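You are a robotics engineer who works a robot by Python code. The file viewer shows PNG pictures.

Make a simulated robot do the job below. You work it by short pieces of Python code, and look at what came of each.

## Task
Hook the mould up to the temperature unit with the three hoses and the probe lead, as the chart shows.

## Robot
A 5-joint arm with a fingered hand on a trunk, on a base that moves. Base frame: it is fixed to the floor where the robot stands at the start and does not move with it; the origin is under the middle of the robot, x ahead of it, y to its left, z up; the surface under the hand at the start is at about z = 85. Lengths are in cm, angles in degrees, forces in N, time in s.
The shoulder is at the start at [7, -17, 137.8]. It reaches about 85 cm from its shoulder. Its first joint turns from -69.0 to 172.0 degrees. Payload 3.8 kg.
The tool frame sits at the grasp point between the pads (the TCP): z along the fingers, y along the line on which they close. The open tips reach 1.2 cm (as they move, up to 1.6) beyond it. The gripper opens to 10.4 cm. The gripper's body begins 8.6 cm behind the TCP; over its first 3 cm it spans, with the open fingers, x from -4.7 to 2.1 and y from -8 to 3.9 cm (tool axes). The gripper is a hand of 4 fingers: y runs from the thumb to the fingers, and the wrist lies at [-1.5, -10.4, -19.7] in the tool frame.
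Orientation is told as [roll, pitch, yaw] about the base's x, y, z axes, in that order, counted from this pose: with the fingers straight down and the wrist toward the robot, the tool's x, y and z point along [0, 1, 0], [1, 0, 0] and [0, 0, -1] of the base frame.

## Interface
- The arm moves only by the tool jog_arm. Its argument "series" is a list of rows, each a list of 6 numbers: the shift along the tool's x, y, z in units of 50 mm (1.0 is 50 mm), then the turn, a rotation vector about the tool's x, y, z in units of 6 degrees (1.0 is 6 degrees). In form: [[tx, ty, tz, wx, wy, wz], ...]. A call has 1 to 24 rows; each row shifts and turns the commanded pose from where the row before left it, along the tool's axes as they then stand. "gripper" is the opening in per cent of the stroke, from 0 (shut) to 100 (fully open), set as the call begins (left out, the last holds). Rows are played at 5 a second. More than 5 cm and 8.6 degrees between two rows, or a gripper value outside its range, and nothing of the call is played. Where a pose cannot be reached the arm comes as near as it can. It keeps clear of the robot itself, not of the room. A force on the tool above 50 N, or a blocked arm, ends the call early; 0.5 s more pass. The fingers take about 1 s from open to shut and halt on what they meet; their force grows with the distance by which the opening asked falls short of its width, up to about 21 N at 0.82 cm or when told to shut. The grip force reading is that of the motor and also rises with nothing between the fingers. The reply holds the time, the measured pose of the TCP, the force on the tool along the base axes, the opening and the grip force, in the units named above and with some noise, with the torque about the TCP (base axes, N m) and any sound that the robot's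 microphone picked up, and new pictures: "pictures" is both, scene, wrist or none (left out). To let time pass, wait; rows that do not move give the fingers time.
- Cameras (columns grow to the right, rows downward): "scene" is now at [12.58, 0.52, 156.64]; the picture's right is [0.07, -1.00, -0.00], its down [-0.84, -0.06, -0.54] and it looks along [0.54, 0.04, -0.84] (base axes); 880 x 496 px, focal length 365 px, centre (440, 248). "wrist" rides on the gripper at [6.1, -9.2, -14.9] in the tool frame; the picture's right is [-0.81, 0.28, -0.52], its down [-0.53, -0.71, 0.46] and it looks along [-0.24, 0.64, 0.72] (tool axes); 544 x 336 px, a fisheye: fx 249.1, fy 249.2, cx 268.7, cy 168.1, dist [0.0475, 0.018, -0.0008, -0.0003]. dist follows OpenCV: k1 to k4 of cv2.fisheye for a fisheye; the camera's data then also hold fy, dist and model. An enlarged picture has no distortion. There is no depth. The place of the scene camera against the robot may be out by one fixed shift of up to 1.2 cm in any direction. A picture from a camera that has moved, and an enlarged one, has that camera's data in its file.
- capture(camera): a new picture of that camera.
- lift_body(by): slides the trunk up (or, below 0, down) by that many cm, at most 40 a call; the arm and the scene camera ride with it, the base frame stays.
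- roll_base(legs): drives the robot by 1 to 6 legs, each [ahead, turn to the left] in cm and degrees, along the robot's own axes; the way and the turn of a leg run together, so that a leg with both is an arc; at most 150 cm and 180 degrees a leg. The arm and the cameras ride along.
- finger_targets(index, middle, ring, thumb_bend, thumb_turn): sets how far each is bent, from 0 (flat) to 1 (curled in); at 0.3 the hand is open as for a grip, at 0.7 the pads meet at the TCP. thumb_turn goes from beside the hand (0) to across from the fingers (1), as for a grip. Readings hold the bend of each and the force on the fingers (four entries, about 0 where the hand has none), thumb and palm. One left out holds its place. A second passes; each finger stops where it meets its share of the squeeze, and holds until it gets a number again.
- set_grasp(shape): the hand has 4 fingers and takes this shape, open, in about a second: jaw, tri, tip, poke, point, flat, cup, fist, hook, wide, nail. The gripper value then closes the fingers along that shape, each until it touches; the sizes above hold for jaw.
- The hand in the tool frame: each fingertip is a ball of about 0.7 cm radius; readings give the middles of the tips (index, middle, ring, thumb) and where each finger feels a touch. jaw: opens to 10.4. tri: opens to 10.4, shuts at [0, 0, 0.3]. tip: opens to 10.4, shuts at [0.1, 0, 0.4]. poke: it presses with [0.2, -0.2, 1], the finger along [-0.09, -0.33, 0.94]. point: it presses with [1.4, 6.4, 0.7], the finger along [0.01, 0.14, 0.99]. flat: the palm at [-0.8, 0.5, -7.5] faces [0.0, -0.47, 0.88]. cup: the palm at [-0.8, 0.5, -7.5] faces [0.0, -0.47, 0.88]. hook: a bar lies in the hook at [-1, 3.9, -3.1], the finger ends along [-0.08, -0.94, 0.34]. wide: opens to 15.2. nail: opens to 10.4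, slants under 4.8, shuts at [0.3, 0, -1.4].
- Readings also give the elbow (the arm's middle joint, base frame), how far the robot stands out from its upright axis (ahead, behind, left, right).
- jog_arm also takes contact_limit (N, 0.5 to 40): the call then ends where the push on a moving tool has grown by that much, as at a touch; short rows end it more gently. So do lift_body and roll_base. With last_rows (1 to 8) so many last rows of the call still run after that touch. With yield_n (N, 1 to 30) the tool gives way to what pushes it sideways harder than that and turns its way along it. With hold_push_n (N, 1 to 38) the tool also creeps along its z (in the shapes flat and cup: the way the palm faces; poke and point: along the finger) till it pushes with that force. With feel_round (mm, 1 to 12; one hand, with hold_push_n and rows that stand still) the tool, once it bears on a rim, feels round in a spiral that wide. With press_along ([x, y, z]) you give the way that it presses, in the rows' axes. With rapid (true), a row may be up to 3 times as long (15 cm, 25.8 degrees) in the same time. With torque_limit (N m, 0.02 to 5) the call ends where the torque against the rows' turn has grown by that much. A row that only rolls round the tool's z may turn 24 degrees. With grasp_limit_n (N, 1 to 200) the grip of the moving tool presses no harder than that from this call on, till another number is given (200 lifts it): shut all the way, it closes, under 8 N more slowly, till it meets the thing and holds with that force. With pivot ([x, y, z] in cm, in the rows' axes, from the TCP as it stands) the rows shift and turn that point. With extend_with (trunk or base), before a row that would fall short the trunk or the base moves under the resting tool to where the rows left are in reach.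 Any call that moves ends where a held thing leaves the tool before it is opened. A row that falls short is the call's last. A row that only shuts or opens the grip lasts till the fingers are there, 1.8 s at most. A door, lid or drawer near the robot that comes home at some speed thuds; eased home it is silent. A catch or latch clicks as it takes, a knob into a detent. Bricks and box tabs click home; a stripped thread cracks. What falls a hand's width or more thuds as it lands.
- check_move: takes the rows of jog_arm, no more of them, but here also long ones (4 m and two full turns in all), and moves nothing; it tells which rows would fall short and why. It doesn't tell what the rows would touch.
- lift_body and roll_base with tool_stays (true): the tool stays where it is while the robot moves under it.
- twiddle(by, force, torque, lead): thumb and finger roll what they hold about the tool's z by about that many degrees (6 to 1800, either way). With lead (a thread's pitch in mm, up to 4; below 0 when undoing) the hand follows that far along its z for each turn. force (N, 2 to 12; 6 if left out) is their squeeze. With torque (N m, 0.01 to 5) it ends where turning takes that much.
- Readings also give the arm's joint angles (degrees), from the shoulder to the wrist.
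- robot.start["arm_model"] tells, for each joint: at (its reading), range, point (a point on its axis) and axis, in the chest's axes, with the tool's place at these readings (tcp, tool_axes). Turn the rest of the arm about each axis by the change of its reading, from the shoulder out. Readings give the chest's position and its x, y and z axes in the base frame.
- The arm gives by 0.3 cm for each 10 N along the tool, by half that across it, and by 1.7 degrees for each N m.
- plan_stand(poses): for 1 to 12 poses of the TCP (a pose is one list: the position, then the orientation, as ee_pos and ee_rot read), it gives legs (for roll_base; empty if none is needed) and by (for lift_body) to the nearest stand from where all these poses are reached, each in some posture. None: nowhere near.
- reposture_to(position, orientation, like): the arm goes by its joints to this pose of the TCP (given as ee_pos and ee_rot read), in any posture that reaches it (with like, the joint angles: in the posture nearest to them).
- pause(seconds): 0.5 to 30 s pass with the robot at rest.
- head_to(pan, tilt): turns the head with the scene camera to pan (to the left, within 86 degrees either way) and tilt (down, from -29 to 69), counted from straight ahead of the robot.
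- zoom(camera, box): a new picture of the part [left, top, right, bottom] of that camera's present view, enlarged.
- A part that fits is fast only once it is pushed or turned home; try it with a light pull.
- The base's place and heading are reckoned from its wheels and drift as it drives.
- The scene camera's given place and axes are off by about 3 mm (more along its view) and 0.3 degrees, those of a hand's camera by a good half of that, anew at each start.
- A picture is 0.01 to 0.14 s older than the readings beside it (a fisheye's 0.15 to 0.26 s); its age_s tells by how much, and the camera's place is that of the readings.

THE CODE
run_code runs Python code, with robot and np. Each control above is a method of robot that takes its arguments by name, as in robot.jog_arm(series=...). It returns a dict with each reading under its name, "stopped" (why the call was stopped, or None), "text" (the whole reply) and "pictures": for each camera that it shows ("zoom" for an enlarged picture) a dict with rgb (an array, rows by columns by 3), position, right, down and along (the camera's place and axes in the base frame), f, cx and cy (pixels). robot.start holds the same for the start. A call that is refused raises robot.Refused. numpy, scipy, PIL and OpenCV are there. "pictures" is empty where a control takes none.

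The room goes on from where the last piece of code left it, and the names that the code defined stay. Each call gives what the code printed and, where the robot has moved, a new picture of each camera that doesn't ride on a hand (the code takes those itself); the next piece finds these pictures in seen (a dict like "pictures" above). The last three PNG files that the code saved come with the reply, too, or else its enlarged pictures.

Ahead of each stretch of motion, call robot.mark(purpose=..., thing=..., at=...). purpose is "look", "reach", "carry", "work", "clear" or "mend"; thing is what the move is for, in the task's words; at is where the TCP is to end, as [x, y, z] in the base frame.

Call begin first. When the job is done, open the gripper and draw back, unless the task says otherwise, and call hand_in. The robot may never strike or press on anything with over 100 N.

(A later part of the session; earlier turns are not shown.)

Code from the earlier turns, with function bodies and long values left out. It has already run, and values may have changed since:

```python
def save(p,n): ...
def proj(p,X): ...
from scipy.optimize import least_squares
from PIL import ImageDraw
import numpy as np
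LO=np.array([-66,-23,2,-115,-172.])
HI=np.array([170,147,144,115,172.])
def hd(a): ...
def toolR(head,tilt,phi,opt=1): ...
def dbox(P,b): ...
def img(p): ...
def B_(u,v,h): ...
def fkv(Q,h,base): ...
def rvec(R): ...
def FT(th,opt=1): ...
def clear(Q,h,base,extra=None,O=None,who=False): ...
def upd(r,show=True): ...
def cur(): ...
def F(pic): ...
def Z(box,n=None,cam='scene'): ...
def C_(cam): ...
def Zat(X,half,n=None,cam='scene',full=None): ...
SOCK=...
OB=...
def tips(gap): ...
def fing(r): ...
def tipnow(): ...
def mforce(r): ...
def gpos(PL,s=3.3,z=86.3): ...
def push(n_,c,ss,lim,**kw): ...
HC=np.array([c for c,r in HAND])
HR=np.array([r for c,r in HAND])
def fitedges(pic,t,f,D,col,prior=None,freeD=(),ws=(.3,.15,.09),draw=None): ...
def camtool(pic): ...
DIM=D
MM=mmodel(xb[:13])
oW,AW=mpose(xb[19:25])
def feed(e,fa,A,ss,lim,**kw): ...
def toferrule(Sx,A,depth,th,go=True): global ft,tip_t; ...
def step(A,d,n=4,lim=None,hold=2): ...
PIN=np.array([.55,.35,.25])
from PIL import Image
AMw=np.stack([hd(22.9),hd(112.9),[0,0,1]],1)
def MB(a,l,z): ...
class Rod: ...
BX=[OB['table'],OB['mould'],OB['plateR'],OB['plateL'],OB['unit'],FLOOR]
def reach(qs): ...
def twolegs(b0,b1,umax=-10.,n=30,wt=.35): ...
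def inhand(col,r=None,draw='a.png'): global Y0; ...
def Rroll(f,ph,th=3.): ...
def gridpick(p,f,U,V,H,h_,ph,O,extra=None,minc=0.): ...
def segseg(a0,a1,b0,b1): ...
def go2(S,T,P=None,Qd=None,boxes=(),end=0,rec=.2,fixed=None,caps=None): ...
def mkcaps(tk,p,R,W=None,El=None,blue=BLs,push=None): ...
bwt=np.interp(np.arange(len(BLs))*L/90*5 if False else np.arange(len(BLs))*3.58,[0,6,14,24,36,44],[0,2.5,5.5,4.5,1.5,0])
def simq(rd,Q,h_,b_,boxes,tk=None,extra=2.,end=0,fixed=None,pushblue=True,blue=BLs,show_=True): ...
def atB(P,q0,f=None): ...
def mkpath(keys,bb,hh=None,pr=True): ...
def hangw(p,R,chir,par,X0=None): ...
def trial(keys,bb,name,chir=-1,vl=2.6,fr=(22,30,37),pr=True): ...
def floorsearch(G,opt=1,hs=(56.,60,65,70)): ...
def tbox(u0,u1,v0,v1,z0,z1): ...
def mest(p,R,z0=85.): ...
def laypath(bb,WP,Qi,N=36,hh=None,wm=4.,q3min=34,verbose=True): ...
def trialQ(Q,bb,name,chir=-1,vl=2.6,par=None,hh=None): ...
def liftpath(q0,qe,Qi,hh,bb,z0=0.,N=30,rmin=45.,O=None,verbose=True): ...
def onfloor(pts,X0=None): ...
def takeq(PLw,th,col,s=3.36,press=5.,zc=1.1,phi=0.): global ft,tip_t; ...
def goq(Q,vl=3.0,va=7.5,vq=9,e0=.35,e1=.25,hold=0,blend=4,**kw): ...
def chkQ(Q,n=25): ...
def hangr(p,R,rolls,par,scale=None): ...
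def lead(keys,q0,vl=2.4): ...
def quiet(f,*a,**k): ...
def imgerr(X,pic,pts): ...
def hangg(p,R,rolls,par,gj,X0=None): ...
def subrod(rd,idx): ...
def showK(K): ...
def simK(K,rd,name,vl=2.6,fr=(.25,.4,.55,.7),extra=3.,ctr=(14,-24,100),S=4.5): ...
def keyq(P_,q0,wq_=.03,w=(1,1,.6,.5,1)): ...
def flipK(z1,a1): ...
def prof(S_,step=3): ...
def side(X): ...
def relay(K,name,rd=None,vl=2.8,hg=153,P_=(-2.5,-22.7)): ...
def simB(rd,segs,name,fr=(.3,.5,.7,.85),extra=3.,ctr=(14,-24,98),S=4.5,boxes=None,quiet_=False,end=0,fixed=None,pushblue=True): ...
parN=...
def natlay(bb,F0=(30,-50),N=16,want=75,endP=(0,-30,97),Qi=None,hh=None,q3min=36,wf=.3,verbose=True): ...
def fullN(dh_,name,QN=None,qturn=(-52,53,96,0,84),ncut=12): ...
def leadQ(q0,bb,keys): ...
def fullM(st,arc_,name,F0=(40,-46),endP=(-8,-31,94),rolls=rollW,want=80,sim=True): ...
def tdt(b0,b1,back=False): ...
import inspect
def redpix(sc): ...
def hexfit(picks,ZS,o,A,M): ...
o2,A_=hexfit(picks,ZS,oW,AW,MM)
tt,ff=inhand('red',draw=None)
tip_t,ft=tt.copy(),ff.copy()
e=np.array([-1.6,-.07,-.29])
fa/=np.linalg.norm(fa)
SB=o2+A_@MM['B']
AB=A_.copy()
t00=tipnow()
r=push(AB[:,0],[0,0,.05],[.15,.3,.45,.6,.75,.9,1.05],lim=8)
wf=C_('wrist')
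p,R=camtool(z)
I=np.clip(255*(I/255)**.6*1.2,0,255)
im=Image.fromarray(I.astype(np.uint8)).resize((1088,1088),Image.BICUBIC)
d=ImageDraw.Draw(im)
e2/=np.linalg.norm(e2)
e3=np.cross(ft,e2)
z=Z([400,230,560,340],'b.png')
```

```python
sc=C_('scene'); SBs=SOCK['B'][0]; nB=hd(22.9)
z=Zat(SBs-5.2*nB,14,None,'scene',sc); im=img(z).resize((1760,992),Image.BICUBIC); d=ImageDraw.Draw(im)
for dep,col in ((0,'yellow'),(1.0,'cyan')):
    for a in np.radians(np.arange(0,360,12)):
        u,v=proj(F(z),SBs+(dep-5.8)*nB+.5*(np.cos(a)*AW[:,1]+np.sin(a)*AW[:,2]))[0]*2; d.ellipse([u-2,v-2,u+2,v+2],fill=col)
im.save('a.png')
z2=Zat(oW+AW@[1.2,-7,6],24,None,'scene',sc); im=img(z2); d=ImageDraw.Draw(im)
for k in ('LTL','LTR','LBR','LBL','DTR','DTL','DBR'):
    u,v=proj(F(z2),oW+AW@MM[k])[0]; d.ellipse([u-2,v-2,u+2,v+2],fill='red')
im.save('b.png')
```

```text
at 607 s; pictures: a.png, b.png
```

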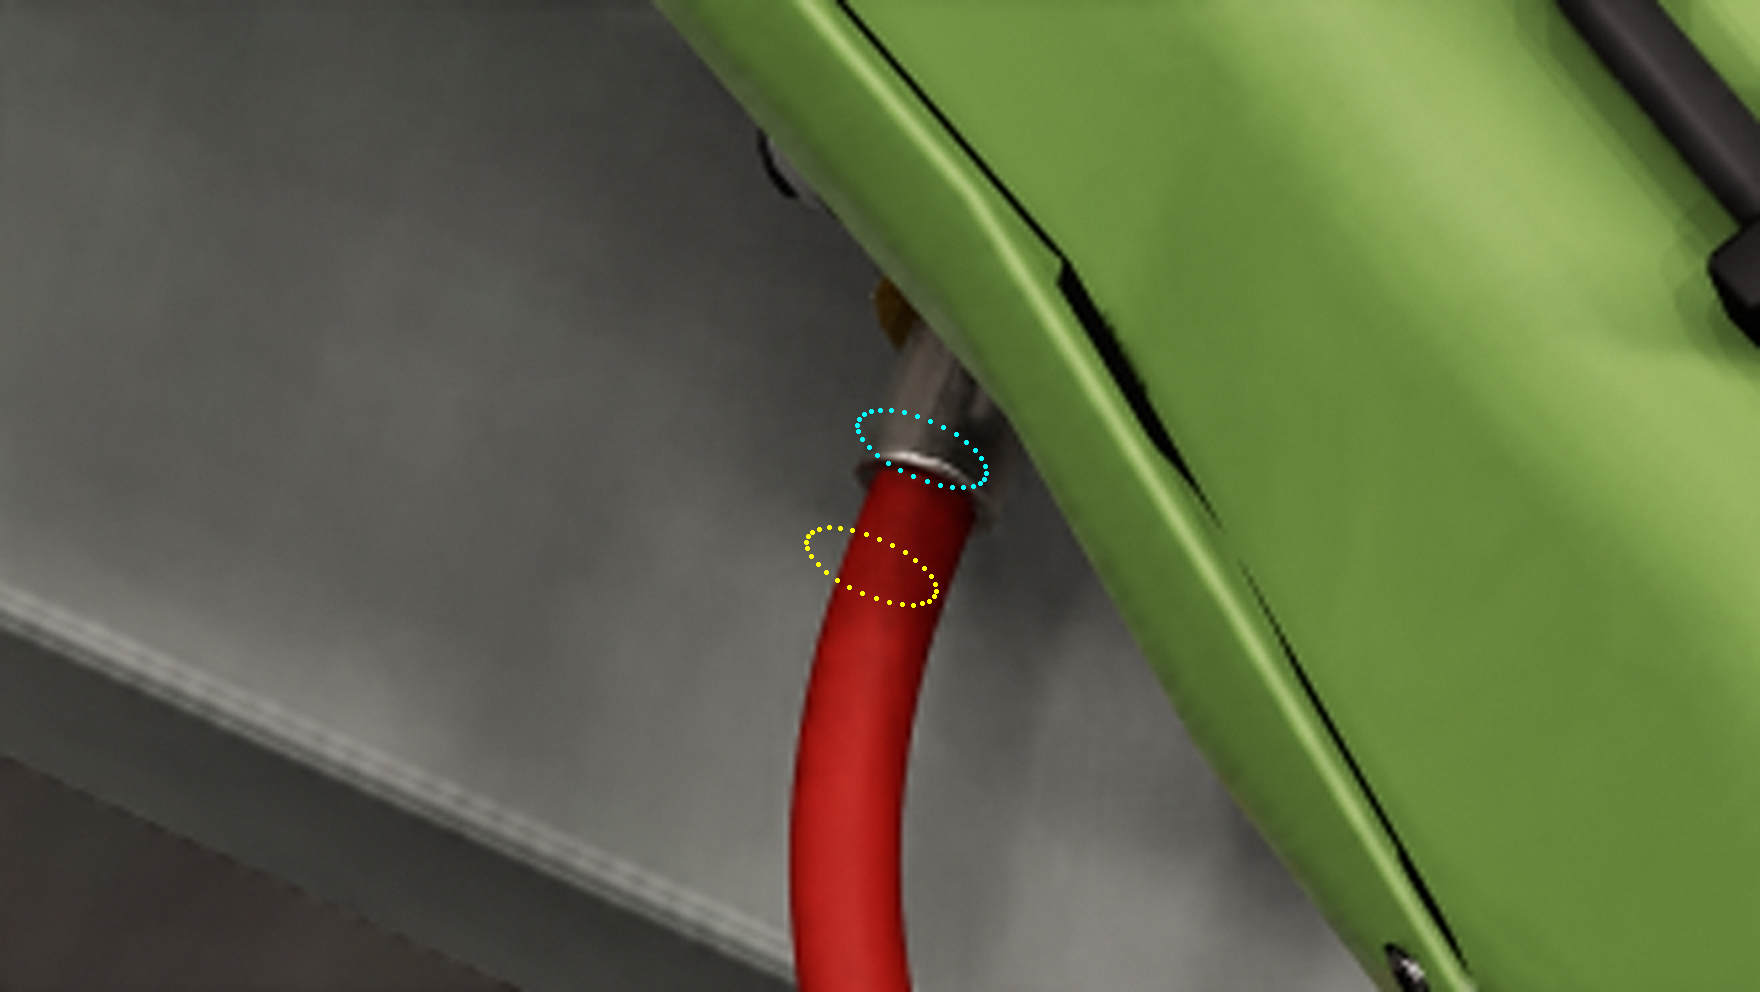

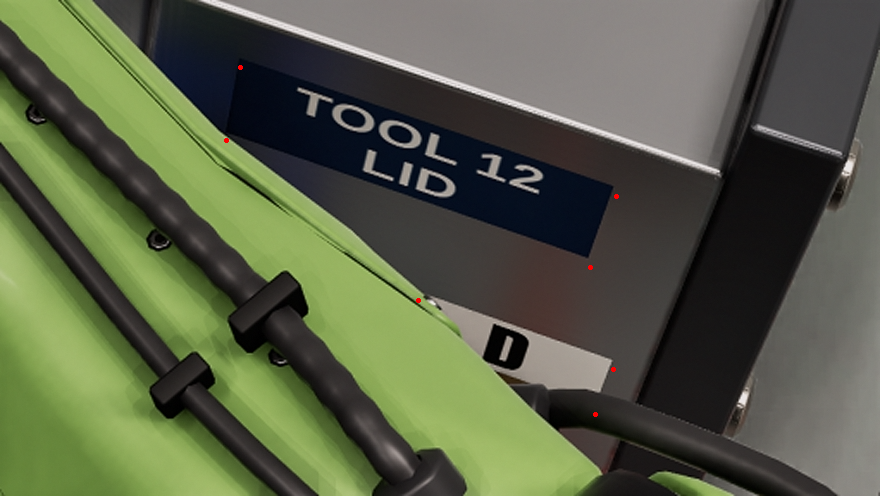

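```python
r=push(AB[:,0],AB@[0,.04,.08],[.15,.3,.45,.6,.75,.9,1.0],lim=9); fing(r)
print('depth',AB.T@(tipnow()-t00)+e)
def ferr(Sx,A,name='a.png',deps=(0,1.0,1.6),half=14):
    sc=C_('scene'); z=Zat(Sx-4.8*A[:,0],half,None,'scene',sc); im=img(z).resize((1320,744),Image.BICUBIC); d=ImageDraw.Draw(im)
    for dep,col in zip(deps,('yellow','cyan','lime')):
        for a in np.radians(np.arange(0,360,12)):
            u,v=proj(F(z),Sx+(dep-5.8)*A[:,0]+.5*(np.cos(a)*A[:,1]+np.sin(a)*A[:,2]))[0]*1.5; d.ellipse([u-1.5,v-1.5,u+1.5,v+1.5],fill=col)
    im.save(name)
ferr(SBs+.17*nB,AB)
```

```text
t 608.9 stop None pos [25.12, -5.92, 89.94] rot [0.3, 8.7, -62.3] F [-9.9, -6.9, -1.6] gap 1.0 gf 21.3 q [  13.2   15.2   71.4 -109.4  147.8] base [ -7.17 -46.45  92.05] h 147.31
    ['touch: [[0.69, 0.93, 0.23], [-0.77, 0.94, 0.44], -, [-0.14, -0.77, 0.37]]', "joints allow a turn about the tool's z of: [0.0, 0.0]"]
moved 0.43 0.04 0.15 F along/left/up -11.8 -2.6 -1.6 [10.4, 12.4, 0.0, 0.0, 21.1, 0.0]
   tips [[0.73, 1.23, 0.38], [-0.77, 1.27, 0.39], [-2.52, -0.44, -6.63], [-0.19, -1.31, 0.29]] ff [10.4, 12.4, 0.0, 0.0, 21.1, 0.0] bend [0.66, 0.65, 1.0, 0.66, 1.0]
depth [ 1.02  0.1  -0.12]
at 609 s; pictures: scene, a.png
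```

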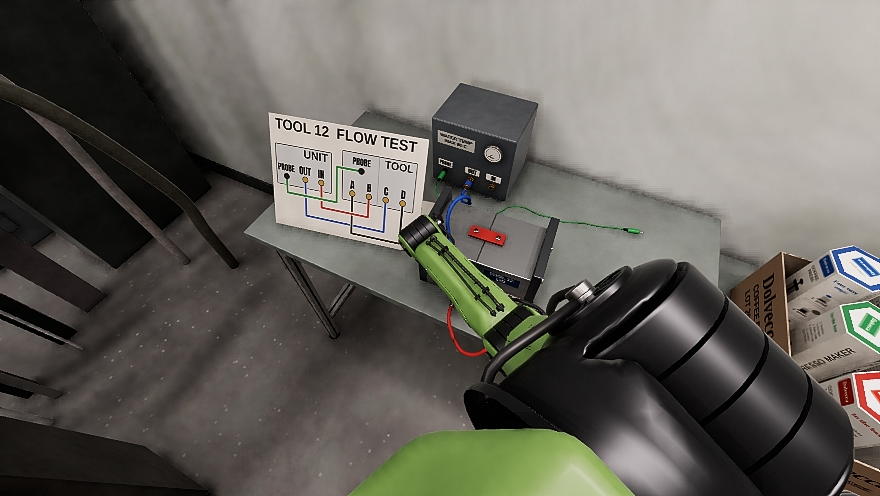

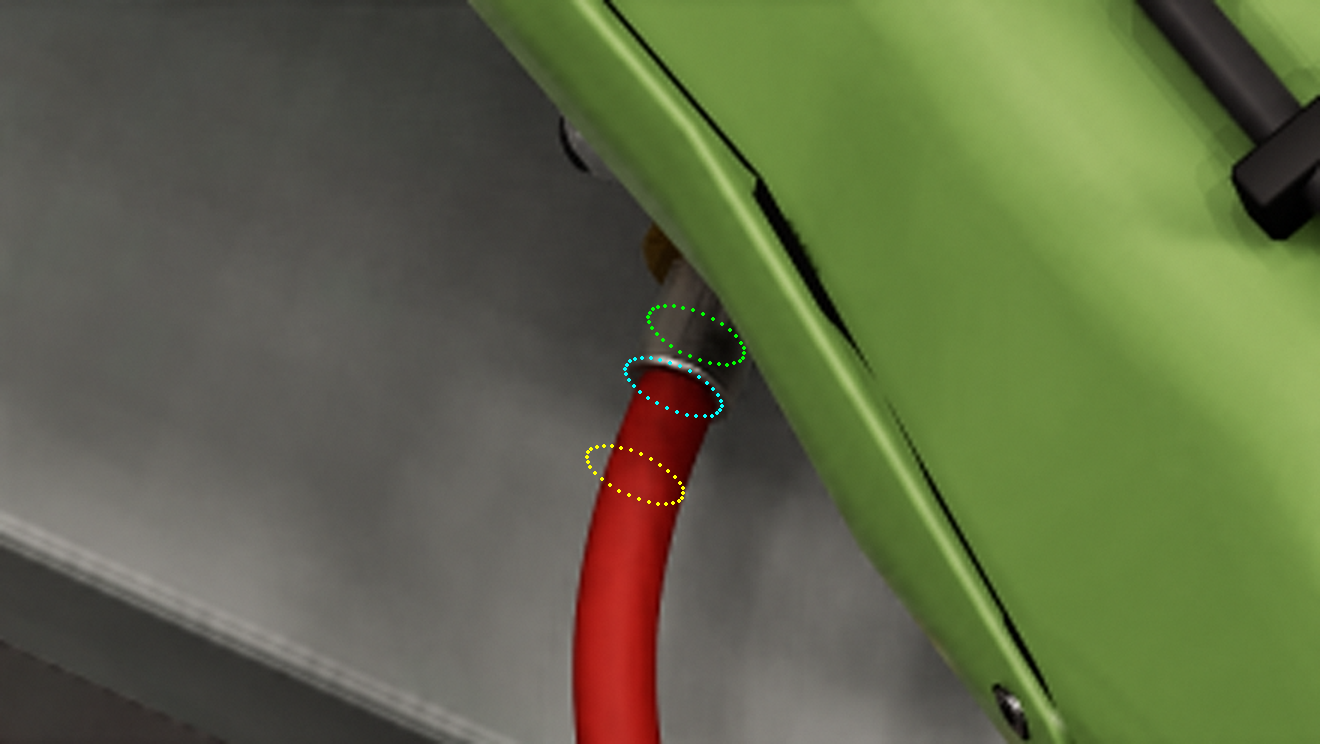

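```python
print(PIN,FT(2))
r=step(AB,[-.45,-.06,0],n=2,hold=1)
print('depth',AB.T@(tipnow()-t00)+e)
toferrule(SB,AB,.97,2.,go=False)
```

```text
[0.55 0.35 0.25] [1.   0.   0.03]
t 609.5 stop None pos [25.09, -5.97, 89.96] rot [0.5, 8.9, -62.4] F [-4.9, -2.6, -1.1] gap 0.96 gf 21.0 q [  12.7   15.2   72.4 -109.6  148. ] base [ -6.98 -46.24  92.05] h 147.21
    ['touch: [[0.71, 0.95, 0.18], [-0.79, 0.92, 0.45], -, [-0.15, -0.9, 0.33]]', "joints allow a turn about the tool's z of: [0.0, 0.0]"]
cmd [-0.45 -0.06  0.  ] moved [0.17 0.03 0.03] F [-5.53 -0.51 -1.09] ff 9.5 21.7 [0.73, 1.23, 0.38] [-0.19, -1.31, 0.29]
depth [ 1.19  0.12 -0.09]
[-2.52  0.48 -0.13] [   7.02   13.47   81.44 -107.91  149.33] [22.7  0.1 13.8] {'table': (3.0, (6, 17)), 'mould': (1.2, (0, 9)), 'plateL': (2.2, (0, 5)), 'sA': (2.9, (0, 18)), 'sB': (1.0, (0, 16)), 'sC': (1.0, (0, 11)), 'sD': (5.9, (0, 19)), 'sMP': (-0.2, (0, 9)), 'pC': (-0.1, (3, 19)), 'blue1': (-2.6, (3, 8)), 'blue2': (-3.0, (6, 4)), 'blue3': (2.5, (0, 3))}
at 610 s; pictures: scene
```

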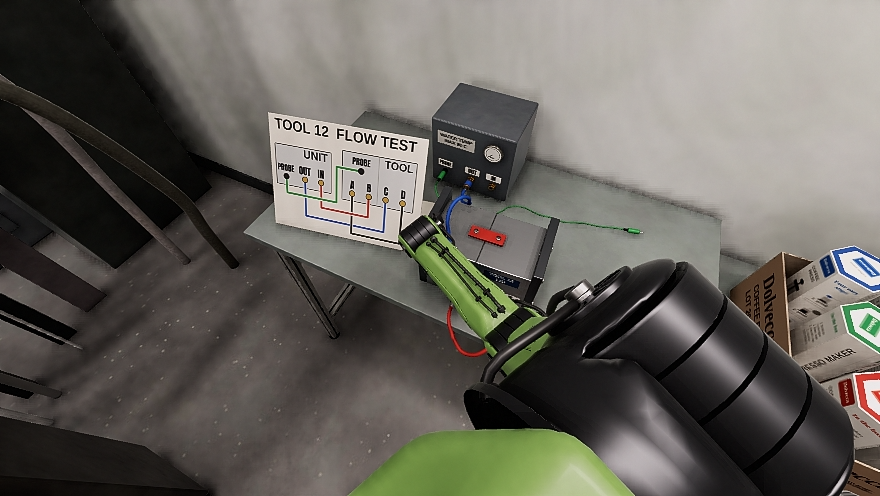

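```python
r=toferrule(SB,AB,.8,2.)
wf=C_('wrist'); save(wf,'w.png'); p,R=camtool(wf); print('socket axis in tool',R.T@(SB+(.97-5.16)*AB[:,0]-p),R.T@AB[:,0],'F',AB.T@mforce(r))
z=Zat(SB-2.5*AB[:,0],50,'b.png','wrist',wf)
ferr(SBs+.17*nB,AB)
```

```text
[-2.69  0.48 -0.13] [   6.77   13.35   81.83 -107.93  149.44] [22.7  0.1 13.9] {'table': (3.0, (6, 17)), 'mould': (1.2, (0, 9)), 'plateL': (2.2, (0, 5)), 'sA': (2.9, (0, 18)), 'sB': (1.0, (0, 16)), 'sC': (1.0, (0, 11)), 'sD': (5.9, (0, 19)), 'sMP': (-0.2, (0, 9)), 'pC': (-0.1, (3, 19)), 'blue1': (-2.6, (3, 8)), 'blue2': (-3.0, (5, 4)), 'blue3': (2.5, (0, 3))}
t 613.4 stop None pos [22.71, -6.72, 89.82] rot [1.6, 13.4, -60.2] F [-0.3, 1.2, 1.2] gap 2.8 gf 0.0 q [   7.4   13.4   81.1 -108.3  148.9] base [ -6.86 -46.39  92.04] h 147.25
    ['mean force: [-0.14, 0.49, 0.61]', "joints allow a turn about the tool's z of: [0.0, 0.0]"]
   tips [[0.87, 2.13, 0.37], [-0.81, 2.23, 0.41], [-2.46, -0.76, -5.54], [0.04, -2.21, 0.34]] ff [0.0, 0.1, 0.0, 0.0, 0.0, 0.0] bend [0.59, 0.59, 0.95, 0.6, 1.0]
socket axis in tool [0.41 0.56 0.22] [1.   0.   0.03] F [0.06 0.51 0.61]
at 613 s; pictures: scene, w.png, b.png, a.png
```

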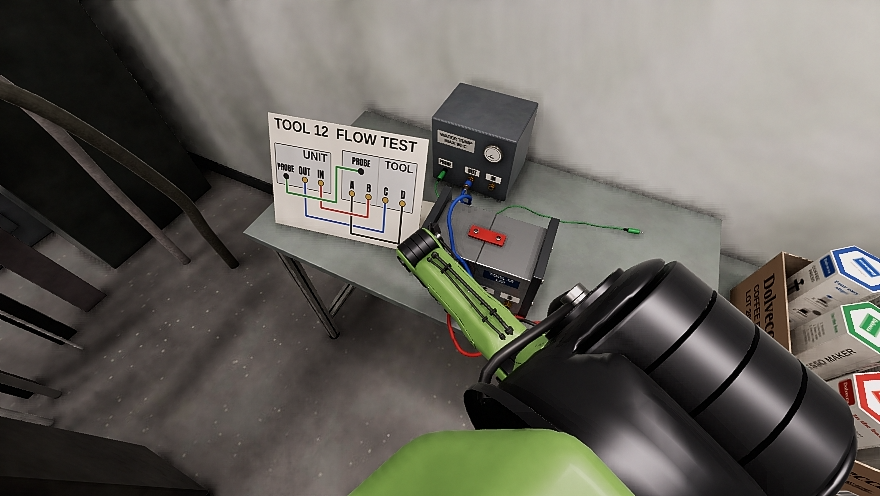

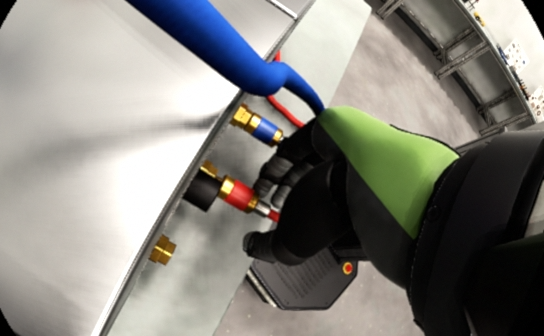

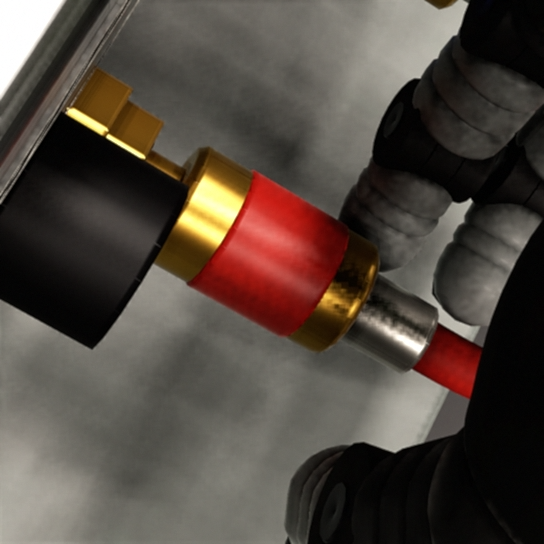

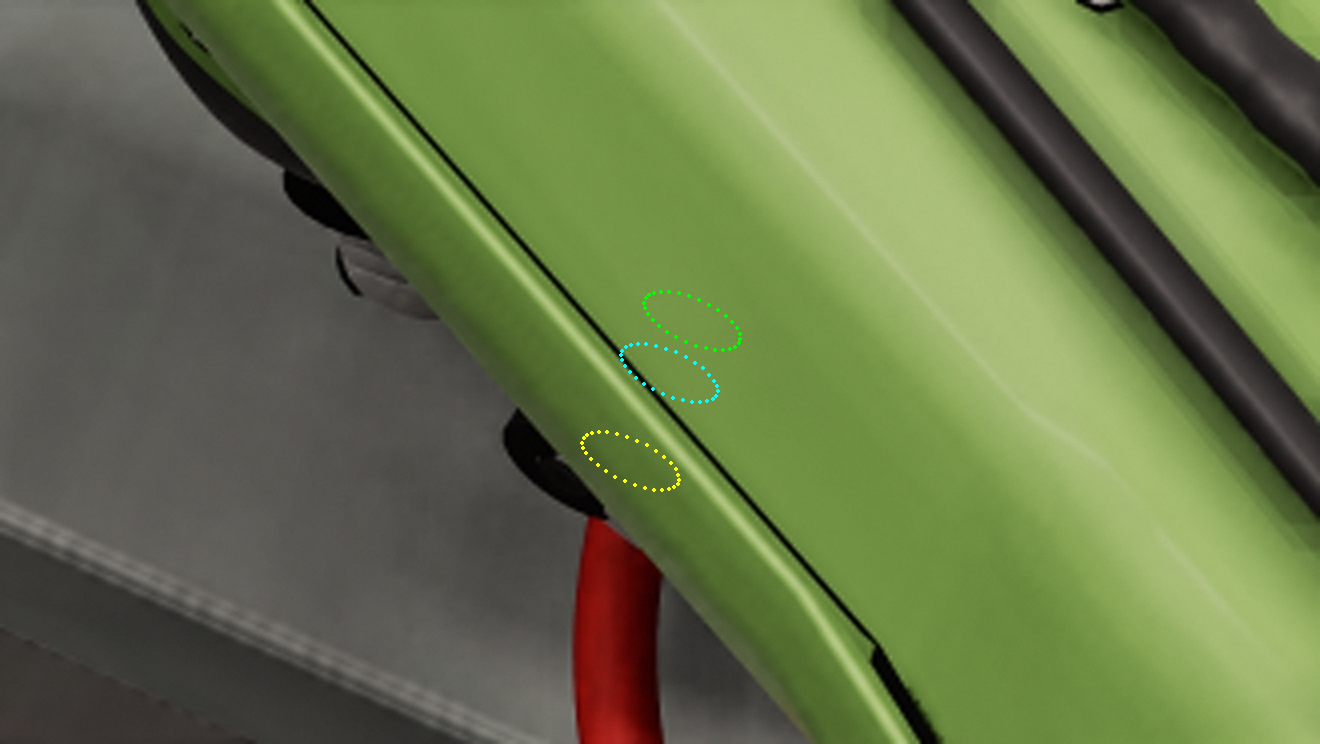

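```python
z=Zat(SB-2.3*AB[:,0],36,None,'wrist',wf); p,R=camtool(z)
t_,f_,_=fitedges(z,SB+1.05*AB[:,0],AB[:,0],DIM,'red',ws=(.35,.15,.09),prior=lambda t,f:list((AB.T@(t-SB))[1:]/.05),draw='a.png')
print('tip-socket',AB.T@(t_-SB),'dir',AB.T@f_,'s=5.15 in tool',R.T@(t_-5.15*f_-p),R.T@f_)
```

```text
  edges {'sil': 20, 'band': 52, 'tip': 0} med res 0.007 cm sd depth 0.066
tip-socket [ 0.91 -0.01 -0.04] dir [ 1.   -0.01  0.02] s=5.15 in tool [0.36 0.54 0.35] [1.   0.01 0.01]
at 613 s; pictures: a.png
```

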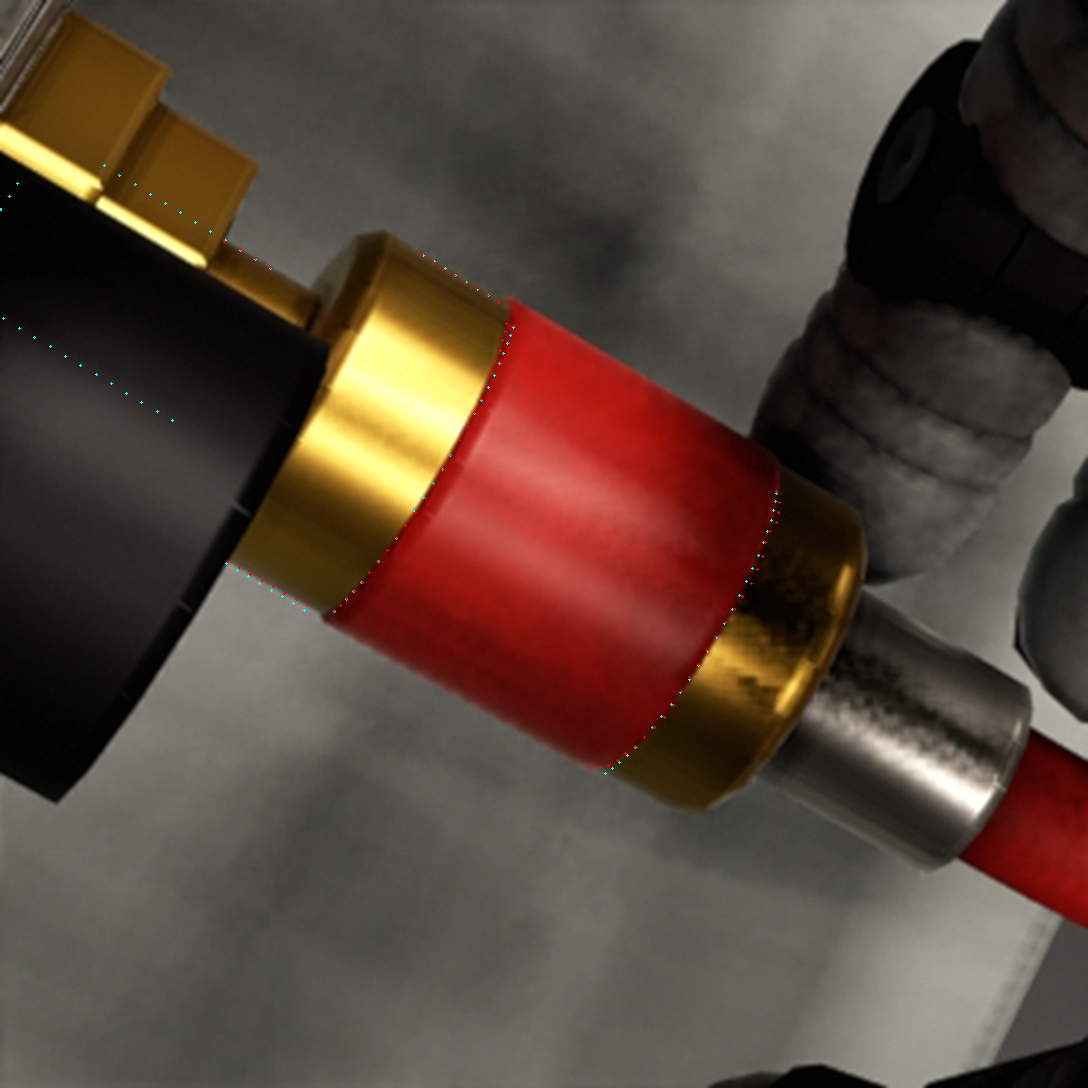

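```python
r=step(AB,[-.2,-.08,-.06],n=1,hold=1)
r=upd(robot.finger_targets(index=.84,middle=.58,thumb_bend=.775,thumb_turn=.945)); fing(r); print('F',AB.T@np.array(r['force']))
wf=C_('wrist'); z=Zat(SB-3*AB[:,0],44,'b.png','wrist',wf); p,R=camtool(z); print('axis in tool',R.T@(SB+(.91-5.15)*AB[:,0]-p))
```

```text
t 614.2 stop None pos [22.55, -6.97, 89.76] rot [1.8, 13.7, -60.2] F [-0.2, -0.2, 0.7] gap 2.77 gf 0.1 q [   6.8   13.3   81.8 -108.2  149.1] base [ -6.85 -46.35  92.05] h 147.25
    ["joints allow a turn about the tool's z of: [0.0, 0.0]"]
cmd [-0.2  -0.08 -0.06] moved [-0.22 -0.11 -0.06] F [-0.26 -0.11  0.7 ] ff 0.0 0.1 [0.85, 2.09, 0.38] [0.04, -2.21, 0.34]
t 615.3 stop None pos [22.51, -7.02, 89.69] rot [1.8, 13.8, -60.1] F [-2.9, 0.7, -0.2] gap 0.53 gf 12.7 q [   6.8   13.3   81.8 -108.1  149.1] base [ -7.03 -46.27  92.06] h 147.21
    ['mean force: [-1.64, 0.7, -0.13]', 'touch: [[0.91, 1.22, 0.26], -, -, [0.76, 0.09, 0.14]]']
   tips [[0.86, 1.55, 0.45], [-1.11, 2.32, 0.34], [-2.46, -0.76, -5.54], [0.71, -0.41, 0.15]] ff [11.5, 0.0, 0.0, 0.0, 13.7, 0.0] bend [0.63, 0.58, 0.95, 0.74, 0.99]
F [-2.41  1.76 -0.2 ]
axis in tool [0.62 0.6  0.2 ]
at 615 s; pictures: scene, b.png
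```

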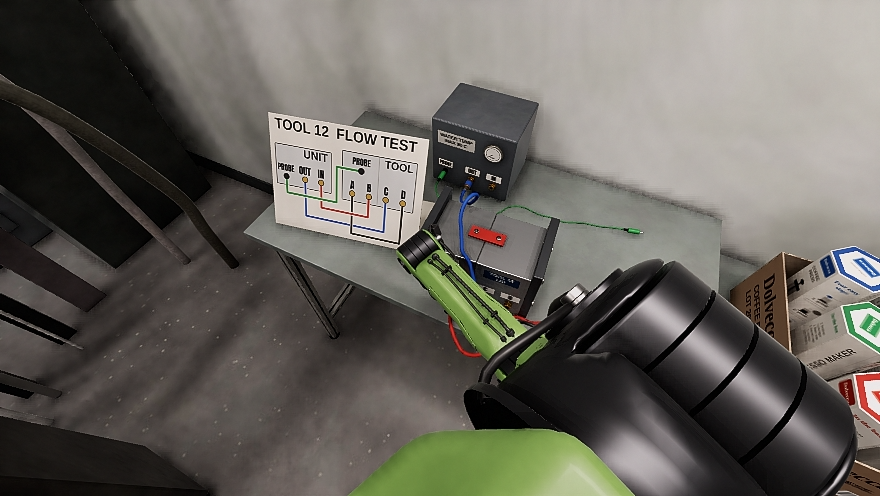

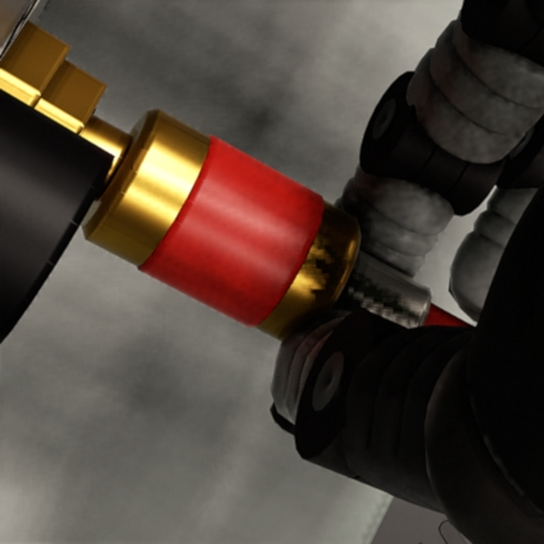

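```python
r=step(AB,[1.0,0,0.03]); fing(r)
```

```text
t 616.7 stop None pos [22.76, -6.78, 89.66] rot [1.5, 13.0, -60.3] F [-15.9, -6.0, -0.2] gap 0.51 gf 16.4 q [   7.9   13.5   79.9 -108.1  148.7] base [ -7.33 -46.44  92.06] h 147.2
    ['mean force: [-15.25, -6.03, 0.26]', 'touch: [[0.89, 1.29, 0.32], -, -, [0.85, -0.02, 0.2]]', "joints allow a turn about the tool's z of: [0.0, 0.0]"]
cmd [1.   0.   0.03] moved [ 0.07  0.05 -0.15] F [-16.4    0.31   0.29] ff 15.1 17.3 [0.75, 1.6, 0.4] [0.61, -0.41, 0.09]
   tips [[0.75, 1.6, 0.4], [-1.07, 2.37, 0.38], [-2.46, -0.76, -5.54], [0.61, -0.41, 0.09]] ff [15.1, 0.0, 0.0, 0.0, 17.3, 0.0] bend [0.63, 0.57, 0.95, 0.74, 0.99]
at 617 s; pictures: scene
```

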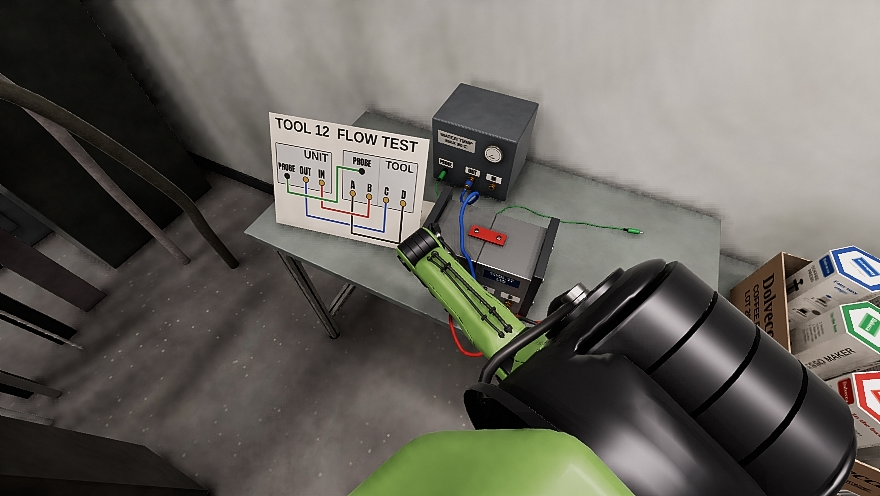

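```python
r=step(AB,[1.3,0,0.06],lim=24); fing(r); print([l for l in r['text'].split('\n') if 'sound' in l or 'snap' in l])
wf=C_('wrist'); z=Zat(SB-2.2*AB[:,0],44,'b.png','wrist',wf)
```

```text
t 618.1 stop None pos [23.22, -6.42, 89.81] rot [1.4, 11.8, -60.5] F [-28.7, -10.0, -0.5] gap 0.45 gf 23.9 q [   9.6   14.1   77.3 -108.3  148.2] base [ -7.54 -46.48  92.07] h 147.16
    ['mean force: [-28.64, -10.69, -0.31]', 'touch: [[0.77, 1.28, 0.12], -, -, [0.9, 0.01, -0.04]]', "joints allow a turn about the tool's z of: [0.0, 0.0]", 'heard: snap']
cmd [1.3  0.   0.06] moved [0.71 0.05 0.  ] F [-30.55   1.18  -0.26] ff 21.0 26.7 [0.7, 1.5, 0.28] [0.72, -0.43, 0.21]
   tips [[0.7, 1.5, 0.28], [-1.07, 2.37, 0.38], [-2.46, -0.76, -5.54], [0.72, -0.43, 0.21]] ff [21.0, 0.1, 0.0, 0.0, 26.7, 0.0] bend [0.64, 0.57, 0.95, 0.72, 0.99]
['heard: snap']
at 618 s; pictures: scene, b.png
```

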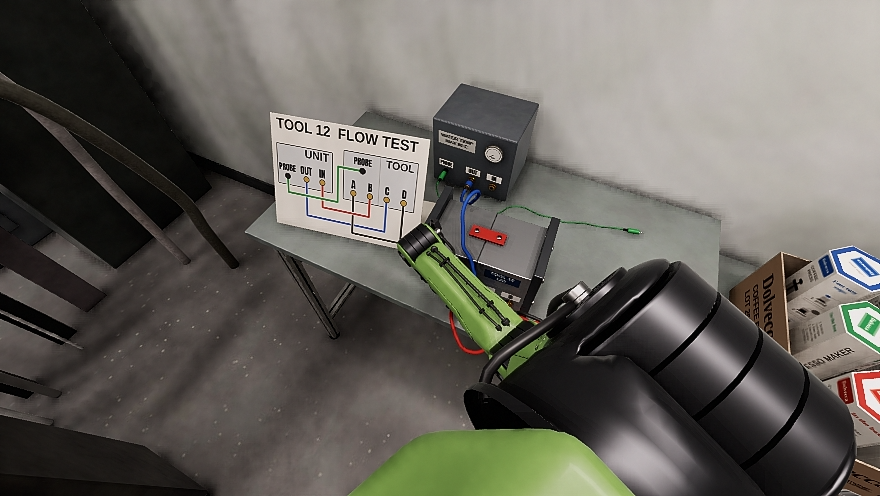

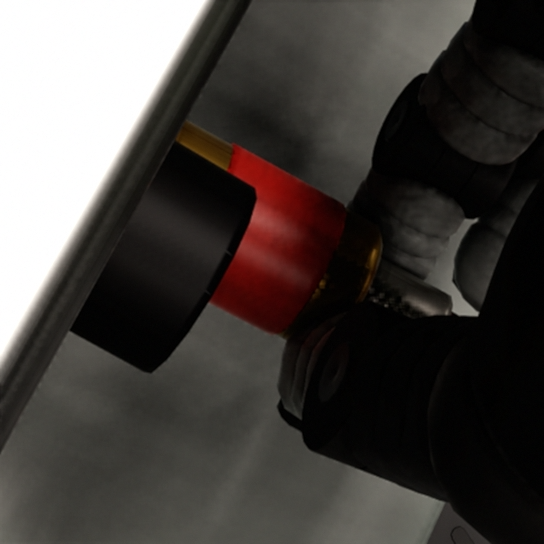

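```python
r=step(AB,[-2.0,0,-.06],n=4,hold=2); fing(r)
wf=C_('wrist'); z=Zat(SB-2.2*AB[:,0],44,'b.png','wrist',wf)
```

```text
t 619.5 stop None pos [22.75, -6.71, 89.76] rot [1.9, 13.7, -59.8] F [-5.6, 3.7, 0.2] gap 0.42 gf 13.0 q [   7.2   13.6   81.3 -108.   148.6] base [ -7.02 -46.18  92.02] h 147.19
    ['mean force: [-6.33, 3.49, -0.19]', 'touch: [[0.98, 1.05, 0.21], -, -, [1.41, -0.1, 0.2]]', "joints allow a turn about the tool's z of: [0.0, 0.0]"]
cmd [-2.    0.   -0.06] moved [-0.32 -0.03  0.2 ] F [-4.5   5.66 -0.19] ff 9.3 17.2 [0.92, 1.55, 0.29] [1.15, -0.41, 0.24]
   tips [[0.92, 1.55, 0.29], [-1.07, 2.37, 0.38], [-2.46, -0.76, -5.54], [1.15, -0.41, 0.24]] ff [9.3, 0.0, 0.0, 0.0, 17.2, 0.1] bend [0.64, 0.57, 0.95, 0.73, 0.97]
at 619 s; pictures: scene, b.png
```

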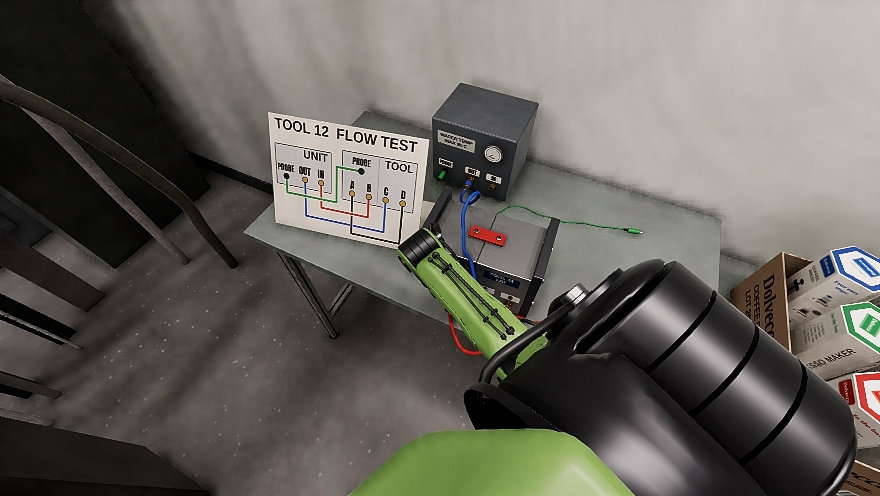

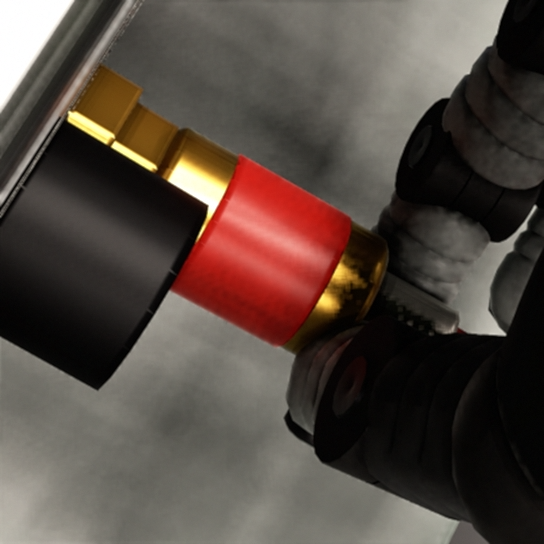

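```python
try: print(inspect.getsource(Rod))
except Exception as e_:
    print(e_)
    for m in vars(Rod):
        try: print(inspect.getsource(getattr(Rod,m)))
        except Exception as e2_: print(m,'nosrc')
print(HC.round(1).tolist(),HR)
print({k:v for k,v in list(OB.items())[:3]})
print(len(BX),parN, bwt.round(2))
print(SOCK)
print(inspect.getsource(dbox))
```

```text
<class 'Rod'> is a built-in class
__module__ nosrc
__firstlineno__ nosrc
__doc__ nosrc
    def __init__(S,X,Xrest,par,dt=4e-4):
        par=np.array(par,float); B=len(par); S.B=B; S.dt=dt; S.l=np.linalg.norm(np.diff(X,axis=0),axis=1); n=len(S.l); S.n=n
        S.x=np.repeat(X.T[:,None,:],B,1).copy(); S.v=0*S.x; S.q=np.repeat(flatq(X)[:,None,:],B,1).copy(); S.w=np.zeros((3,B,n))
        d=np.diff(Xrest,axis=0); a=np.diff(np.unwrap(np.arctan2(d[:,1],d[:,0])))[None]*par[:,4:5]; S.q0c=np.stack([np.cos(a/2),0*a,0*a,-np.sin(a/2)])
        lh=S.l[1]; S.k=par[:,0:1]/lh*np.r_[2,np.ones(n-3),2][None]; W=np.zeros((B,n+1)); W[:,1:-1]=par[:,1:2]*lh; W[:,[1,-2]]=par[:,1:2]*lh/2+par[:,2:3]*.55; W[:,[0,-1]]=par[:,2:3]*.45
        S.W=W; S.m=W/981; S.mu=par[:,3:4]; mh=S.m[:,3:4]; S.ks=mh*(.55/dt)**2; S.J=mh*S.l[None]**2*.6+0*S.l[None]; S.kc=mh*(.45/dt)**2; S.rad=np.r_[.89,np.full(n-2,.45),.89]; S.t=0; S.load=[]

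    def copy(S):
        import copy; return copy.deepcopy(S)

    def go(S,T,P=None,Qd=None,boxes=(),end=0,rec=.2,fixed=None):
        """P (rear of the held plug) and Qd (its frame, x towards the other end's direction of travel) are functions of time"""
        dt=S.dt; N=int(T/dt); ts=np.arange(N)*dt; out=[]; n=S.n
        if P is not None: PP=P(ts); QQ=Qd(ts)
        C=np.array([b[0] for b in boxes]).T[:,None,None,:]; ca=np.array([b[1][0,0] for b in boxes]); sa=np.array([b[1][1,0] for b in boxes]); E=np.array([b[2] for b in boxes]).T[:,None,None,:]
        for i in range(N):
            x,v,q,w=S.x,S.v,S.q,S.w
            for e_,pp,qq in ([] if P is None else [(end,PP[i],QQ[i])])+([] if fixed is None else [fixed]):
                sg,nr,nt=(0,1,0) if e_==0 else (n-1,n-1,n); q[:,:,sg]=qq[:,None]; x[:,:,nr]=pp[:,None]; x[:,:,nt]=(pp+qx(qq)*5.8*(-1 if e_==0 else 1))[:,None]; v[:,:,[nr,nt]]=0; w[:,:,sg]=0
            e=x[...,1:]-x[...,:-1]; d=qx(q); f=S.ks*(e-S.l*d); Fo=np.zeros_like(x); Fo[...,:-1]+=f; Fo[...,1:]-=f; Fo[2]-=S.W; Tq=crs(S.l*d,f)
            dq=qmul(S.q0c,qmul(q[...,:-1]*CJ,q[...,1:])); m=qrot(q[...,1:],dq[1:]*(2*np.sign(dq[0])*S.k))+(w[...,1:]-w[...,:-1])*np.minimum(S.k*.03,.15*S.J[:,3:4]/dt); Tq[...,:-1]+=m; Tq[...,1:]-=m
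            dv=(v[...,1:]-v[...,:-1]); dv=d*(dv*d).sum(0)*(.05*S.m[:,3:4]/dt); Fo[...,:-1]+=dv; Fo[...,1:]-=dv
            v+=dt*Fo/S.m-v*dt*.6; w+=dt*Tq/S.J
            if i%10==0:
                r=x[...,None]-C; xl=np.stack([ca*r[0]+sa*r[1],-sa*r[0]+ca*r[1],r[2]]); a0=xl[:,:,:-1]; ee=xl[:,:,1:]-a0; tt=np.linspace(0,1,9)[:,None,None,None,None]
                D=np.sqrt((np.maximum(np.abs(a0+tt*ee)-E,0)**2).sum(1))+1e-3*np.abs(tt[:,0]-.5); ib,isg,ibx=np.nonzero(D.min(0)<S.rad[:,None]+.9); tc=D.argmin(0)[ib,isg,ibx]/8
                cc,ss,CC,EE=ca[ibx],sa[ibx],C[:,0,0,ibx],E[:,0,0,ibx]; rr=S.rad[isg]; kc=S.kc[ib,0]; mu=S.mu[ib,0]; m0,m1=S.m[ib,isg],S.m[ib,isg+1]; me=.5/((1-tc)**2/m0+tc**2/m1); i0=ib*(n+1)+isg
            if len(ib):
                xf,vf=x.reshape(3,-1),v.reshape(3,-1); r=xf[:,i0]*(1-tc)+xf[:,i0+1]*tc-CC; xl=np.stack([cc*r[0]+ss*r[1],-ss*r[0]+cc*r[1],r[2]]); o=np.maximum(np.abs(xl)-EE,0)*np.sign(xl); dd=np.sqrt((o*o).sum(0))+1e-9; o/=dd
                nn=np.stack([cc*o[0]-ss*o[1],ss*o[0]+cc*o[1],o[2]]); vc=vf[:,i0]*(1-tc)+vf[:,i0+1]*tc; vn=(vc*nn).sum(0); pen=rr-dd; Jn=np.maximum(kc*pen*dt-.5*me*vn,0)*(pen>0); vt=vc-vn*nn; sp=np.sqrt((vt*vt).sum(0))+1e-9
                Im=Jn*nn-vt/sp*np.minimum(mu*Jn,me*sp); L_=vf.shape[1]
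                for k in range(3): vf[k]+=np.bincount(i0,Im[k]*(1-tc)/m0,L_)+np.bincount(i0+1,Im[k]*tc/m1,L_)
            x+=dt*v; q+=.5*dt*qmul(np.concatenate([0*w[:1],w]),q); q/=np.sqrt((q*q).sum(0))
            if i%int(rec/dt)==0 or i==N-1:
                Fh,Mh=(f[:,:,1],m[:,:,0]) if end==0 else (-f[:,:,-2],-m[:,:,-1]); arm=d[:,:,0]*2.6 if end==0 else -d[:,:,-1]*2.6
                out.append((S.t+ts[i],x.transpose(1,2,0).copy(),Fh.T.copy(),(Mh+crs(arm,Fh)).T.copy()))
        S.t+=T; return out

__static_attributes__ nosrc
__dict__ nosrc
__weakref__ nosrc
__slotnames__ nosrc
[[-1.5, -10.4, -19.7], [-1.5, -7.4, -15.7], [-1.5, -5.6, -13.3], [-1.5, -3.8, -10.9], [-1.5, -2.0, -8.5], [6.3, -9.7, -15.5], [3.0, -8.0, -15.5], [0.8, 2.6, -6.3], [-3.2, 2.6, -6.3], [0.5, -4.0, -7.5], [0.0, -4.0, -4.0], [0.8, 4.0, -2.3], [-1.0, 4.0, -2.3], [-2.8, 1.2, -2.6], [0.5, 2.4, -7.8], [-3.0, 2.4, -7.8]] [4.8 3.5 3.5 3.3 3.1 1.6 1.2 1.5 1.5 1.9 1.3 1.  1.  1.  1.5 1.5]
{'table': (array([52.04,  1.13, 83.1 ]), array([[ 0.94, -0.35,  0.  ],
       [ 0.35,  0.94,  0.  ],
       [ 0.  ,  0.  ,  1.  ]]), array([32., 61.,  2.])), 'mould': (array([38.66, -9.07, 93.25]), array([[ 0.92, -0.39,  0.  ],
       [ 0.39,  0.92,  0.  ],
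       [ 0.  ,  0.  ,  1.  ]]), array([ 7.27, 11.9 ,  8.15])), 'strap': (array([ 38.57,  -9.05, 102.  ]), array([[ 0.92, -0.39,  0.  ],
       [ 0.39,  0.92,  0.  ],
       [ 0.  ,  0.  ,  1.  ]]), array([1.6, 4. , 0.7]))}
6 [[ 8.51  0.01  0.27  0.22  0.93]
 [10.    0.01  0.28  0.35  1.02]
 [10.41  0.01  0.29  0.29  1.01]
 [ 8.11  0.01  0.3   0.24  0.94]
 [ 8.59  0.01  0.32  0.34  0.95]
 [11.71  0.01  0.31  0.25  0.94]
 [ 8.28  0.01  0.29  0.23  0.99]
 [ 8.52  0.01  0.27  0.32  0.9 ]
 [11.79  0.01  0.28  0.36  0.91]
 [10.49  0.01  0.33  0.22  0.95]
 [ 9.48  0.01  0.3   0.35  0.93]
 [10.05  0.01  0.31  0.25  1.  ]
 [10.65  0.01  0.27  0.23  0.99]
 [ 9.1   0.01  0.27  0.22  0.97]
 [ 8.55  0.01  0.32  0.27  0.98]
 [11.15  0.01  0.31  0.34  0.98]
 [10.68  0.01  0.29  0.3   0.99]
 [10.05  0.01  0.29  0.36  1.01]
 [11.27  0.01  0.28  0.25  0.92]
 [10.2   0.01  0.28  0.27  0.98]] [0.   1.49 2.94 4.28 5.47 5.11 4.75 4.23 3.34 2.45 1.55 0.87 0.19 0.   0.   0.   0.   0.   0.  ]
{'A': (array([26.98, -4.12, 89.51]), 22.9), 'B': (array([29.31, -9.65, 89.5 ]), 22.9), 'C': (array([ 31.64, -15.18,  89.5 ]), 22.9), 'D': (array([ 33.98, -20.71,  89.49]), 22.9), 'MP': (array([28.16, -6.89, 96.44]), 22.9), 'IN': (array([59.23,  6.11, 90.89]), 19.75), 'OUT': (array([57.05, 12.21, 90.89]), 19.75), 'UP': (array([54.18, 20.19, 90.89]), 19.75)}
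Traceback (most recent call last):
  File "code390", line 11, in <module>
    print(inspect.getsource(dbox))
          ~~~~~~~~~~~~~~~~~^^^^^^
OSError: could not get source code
at 619 s; pictures: none, as the robot has not moved
```

```python
OB['pB']=(MB(-2.1,0,89.5),AMw.copy(),np.array([2.1,.85,.85]))
PLp=(np.r_[(MB(11.5,-35,86)+5.8*hd(-12))[:2],86.1],-12.)
def standsearch(PL,th=2.8,phi=-1,Us=(-10,-14,-18),Vs=np.arange(-80,1,8.),Hs=np.arange(-20,70,8.),hs=(128,136,144,148),q0=[20,40,70,-94,94]):
    pe=gpos(PL,3.36,86.1); out=[]
    for u in Us:
        for v in Vs:
            for hh in hs:
                def g(x):
                    p,R,_=fkv(x[:5],hh,B_(u,v,x[5])); return np.r_[3*(p-pe),np.degrees(rvec(R@toolR(PL[1],th,phi,1).T))]
                for H0 in (0,40):
                    r=least_squares(g,np.r_[q0,H0],bounds=(np.r_[LO+4,-60],np.r_[HI-4,100]),max_nfev=60)
                    if r.cost<.01 and r.x[2]>=36:
                        c=clear(r.x[:5],hh,B_(u,v,r.x[5]),tips(3),O={k:OB[k] for k in OB if k not in('table','apron')})
                        out.append((u,v,round(r.x[5],1),hh,r.x[:5].round(0).tolist(),round(float(c),1))); break
    return out
SS=standsearch(PLp,Us=(-10,-16))
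for s in SS: print(s)
```

```text
(-10, np.float64(-64.0), np.float64(51.7), 148, [25.0, 13.0, 41.0, -103.0, 166.0], 4.6)
(-10, np.float64(-56.0), np.float64(46.7), 148, [17.0, 15.0, 53.0, -106.0, 161.0], 4.6)
(-10, np.float64(-48.0), np.float64(41.5), 148, [12.0, 18.0, 59.0, -106.0, 156.0], 4.6)
(-10, np.float64(-40.0), np.float64(36.1), 148, [9.0, 21.0, 61.0, -103.0, 150.0], 4.6)
(-10, np.float64(-32.0), np.float64(28.8), 144, [7.0, 25.0, 70.0, -107.0, 142.0], 4.6)
(-10, np.float64(-32.0), np.float64(30.7), 148, [9.0, 24.0, 59.0, -99.0, 144.0], 4.6)
(-10, np.float64(-24.0), np.float64(23.6), 144, [9.0, 28.0, 64.0, -101.0, 135.0], 4.6)
(-10, np.float64(-24.0), np.float64(25.9), 148, [10.0, 28.0, 53.0, -92.0, 137.0], 4.6)
(-10, np.float64(-16.0), np.float64(15.4), 136, [12.0, 33.0, 73.0, -109.0, 124.0], 4.6)
(-10, np.float64(-16.0), np.float64(19.4), 144, [13.0, 32.0, 55.0, -93.0, 128.0], 4.6)
(-10, np.float64(-16.0), np.float64(22.5), 148, [15.0, 31.0, 41.0, -83.0, 130.0], 4.6)
(-10, np.float64(-8.0), np.float64(12.1), 136, [17.0, 37.0, 61.0, -100.0, 117.0], 3.7)
(-10, np.float64(-8.0), np.float64(17.3), 144, [19.0, 36.0, 39.0, -81.0, 121.0], 4.6)
(-10, np.float64(0.0), np.float64(7.5), 128, [26.0, 42.0, 60.0, -102.0, 106.0], 0.3)
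(-10, np.float64(0.0), np.float64(11.4), 136, [25.0, 41.0, 43.0, -87.0, 110.0], 2.9)
(-16, np.float64(-56.0), np.float64(46.7), 144, [26.0, 19.0, 46.0, -107.0, 156.0], 4.6)
(-16, np.float64(-48.0), np.float64(41.5), 144, [21.0, 21.0, 52.0, -107.0, 151.0], 4.6)
(-16, np.float64(-48.0), np.float64(43.6), 148, [24.0, 21.0, 37.0, -96.0, 152.0], 4.6)
(-16, np.float64(-40.0), np.float64(36.4), 144, [18.0, 24.0, 54.0, -105.0, 145.0], 4.6)
(-16, np.float64(-40.0), np.float64(38.6), 148, [21.0, 24.0, 40.0, -94.0, 146.0], 4.6)
(-16, np.float64(-32.0), np.float64(31.7), 144, [18.0, 27.0, 52.0, -100.0, 139.0], 4.6)
(-16, np.float64(-32.0), np.float64(34.4), 148, [21.0, 27.0, 37.0, -89.0, 141.0], 4.6)
(-16, np.float64(-24.0), np.float64(23.8), 136, [18.0, 32.0, 66.0, -111.0, 129.0], 4.6)
(-16, np.float64(-24.0), np.float64(27.8), 144, [19.0, 31.0, 45.0, -93.0, 133.0], 4.6)
(-16, np.float64(-16.0), np.float64(20.3), 136, [21.0, 36.0, 57.0, -102.0, 123.0], 4.6)
(-16, np.float64(-8.0), np.float64(15.3), 128, [27.0, 41.0, 59.0, -106.0, 112.0], 2.2)
(-16, np.float64(-8.0), np.float64(18.9), 136, [27.0, 40.0, 41.0, -91.0, 116.0], 3.9)
(-16, np.float64(0.0), np.float64(16.1), 128, [34.0, 47.0, 39.0, -92.0, 106.0], 1.1)
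at 619 s; pictures: none, as the robot has not moved
```

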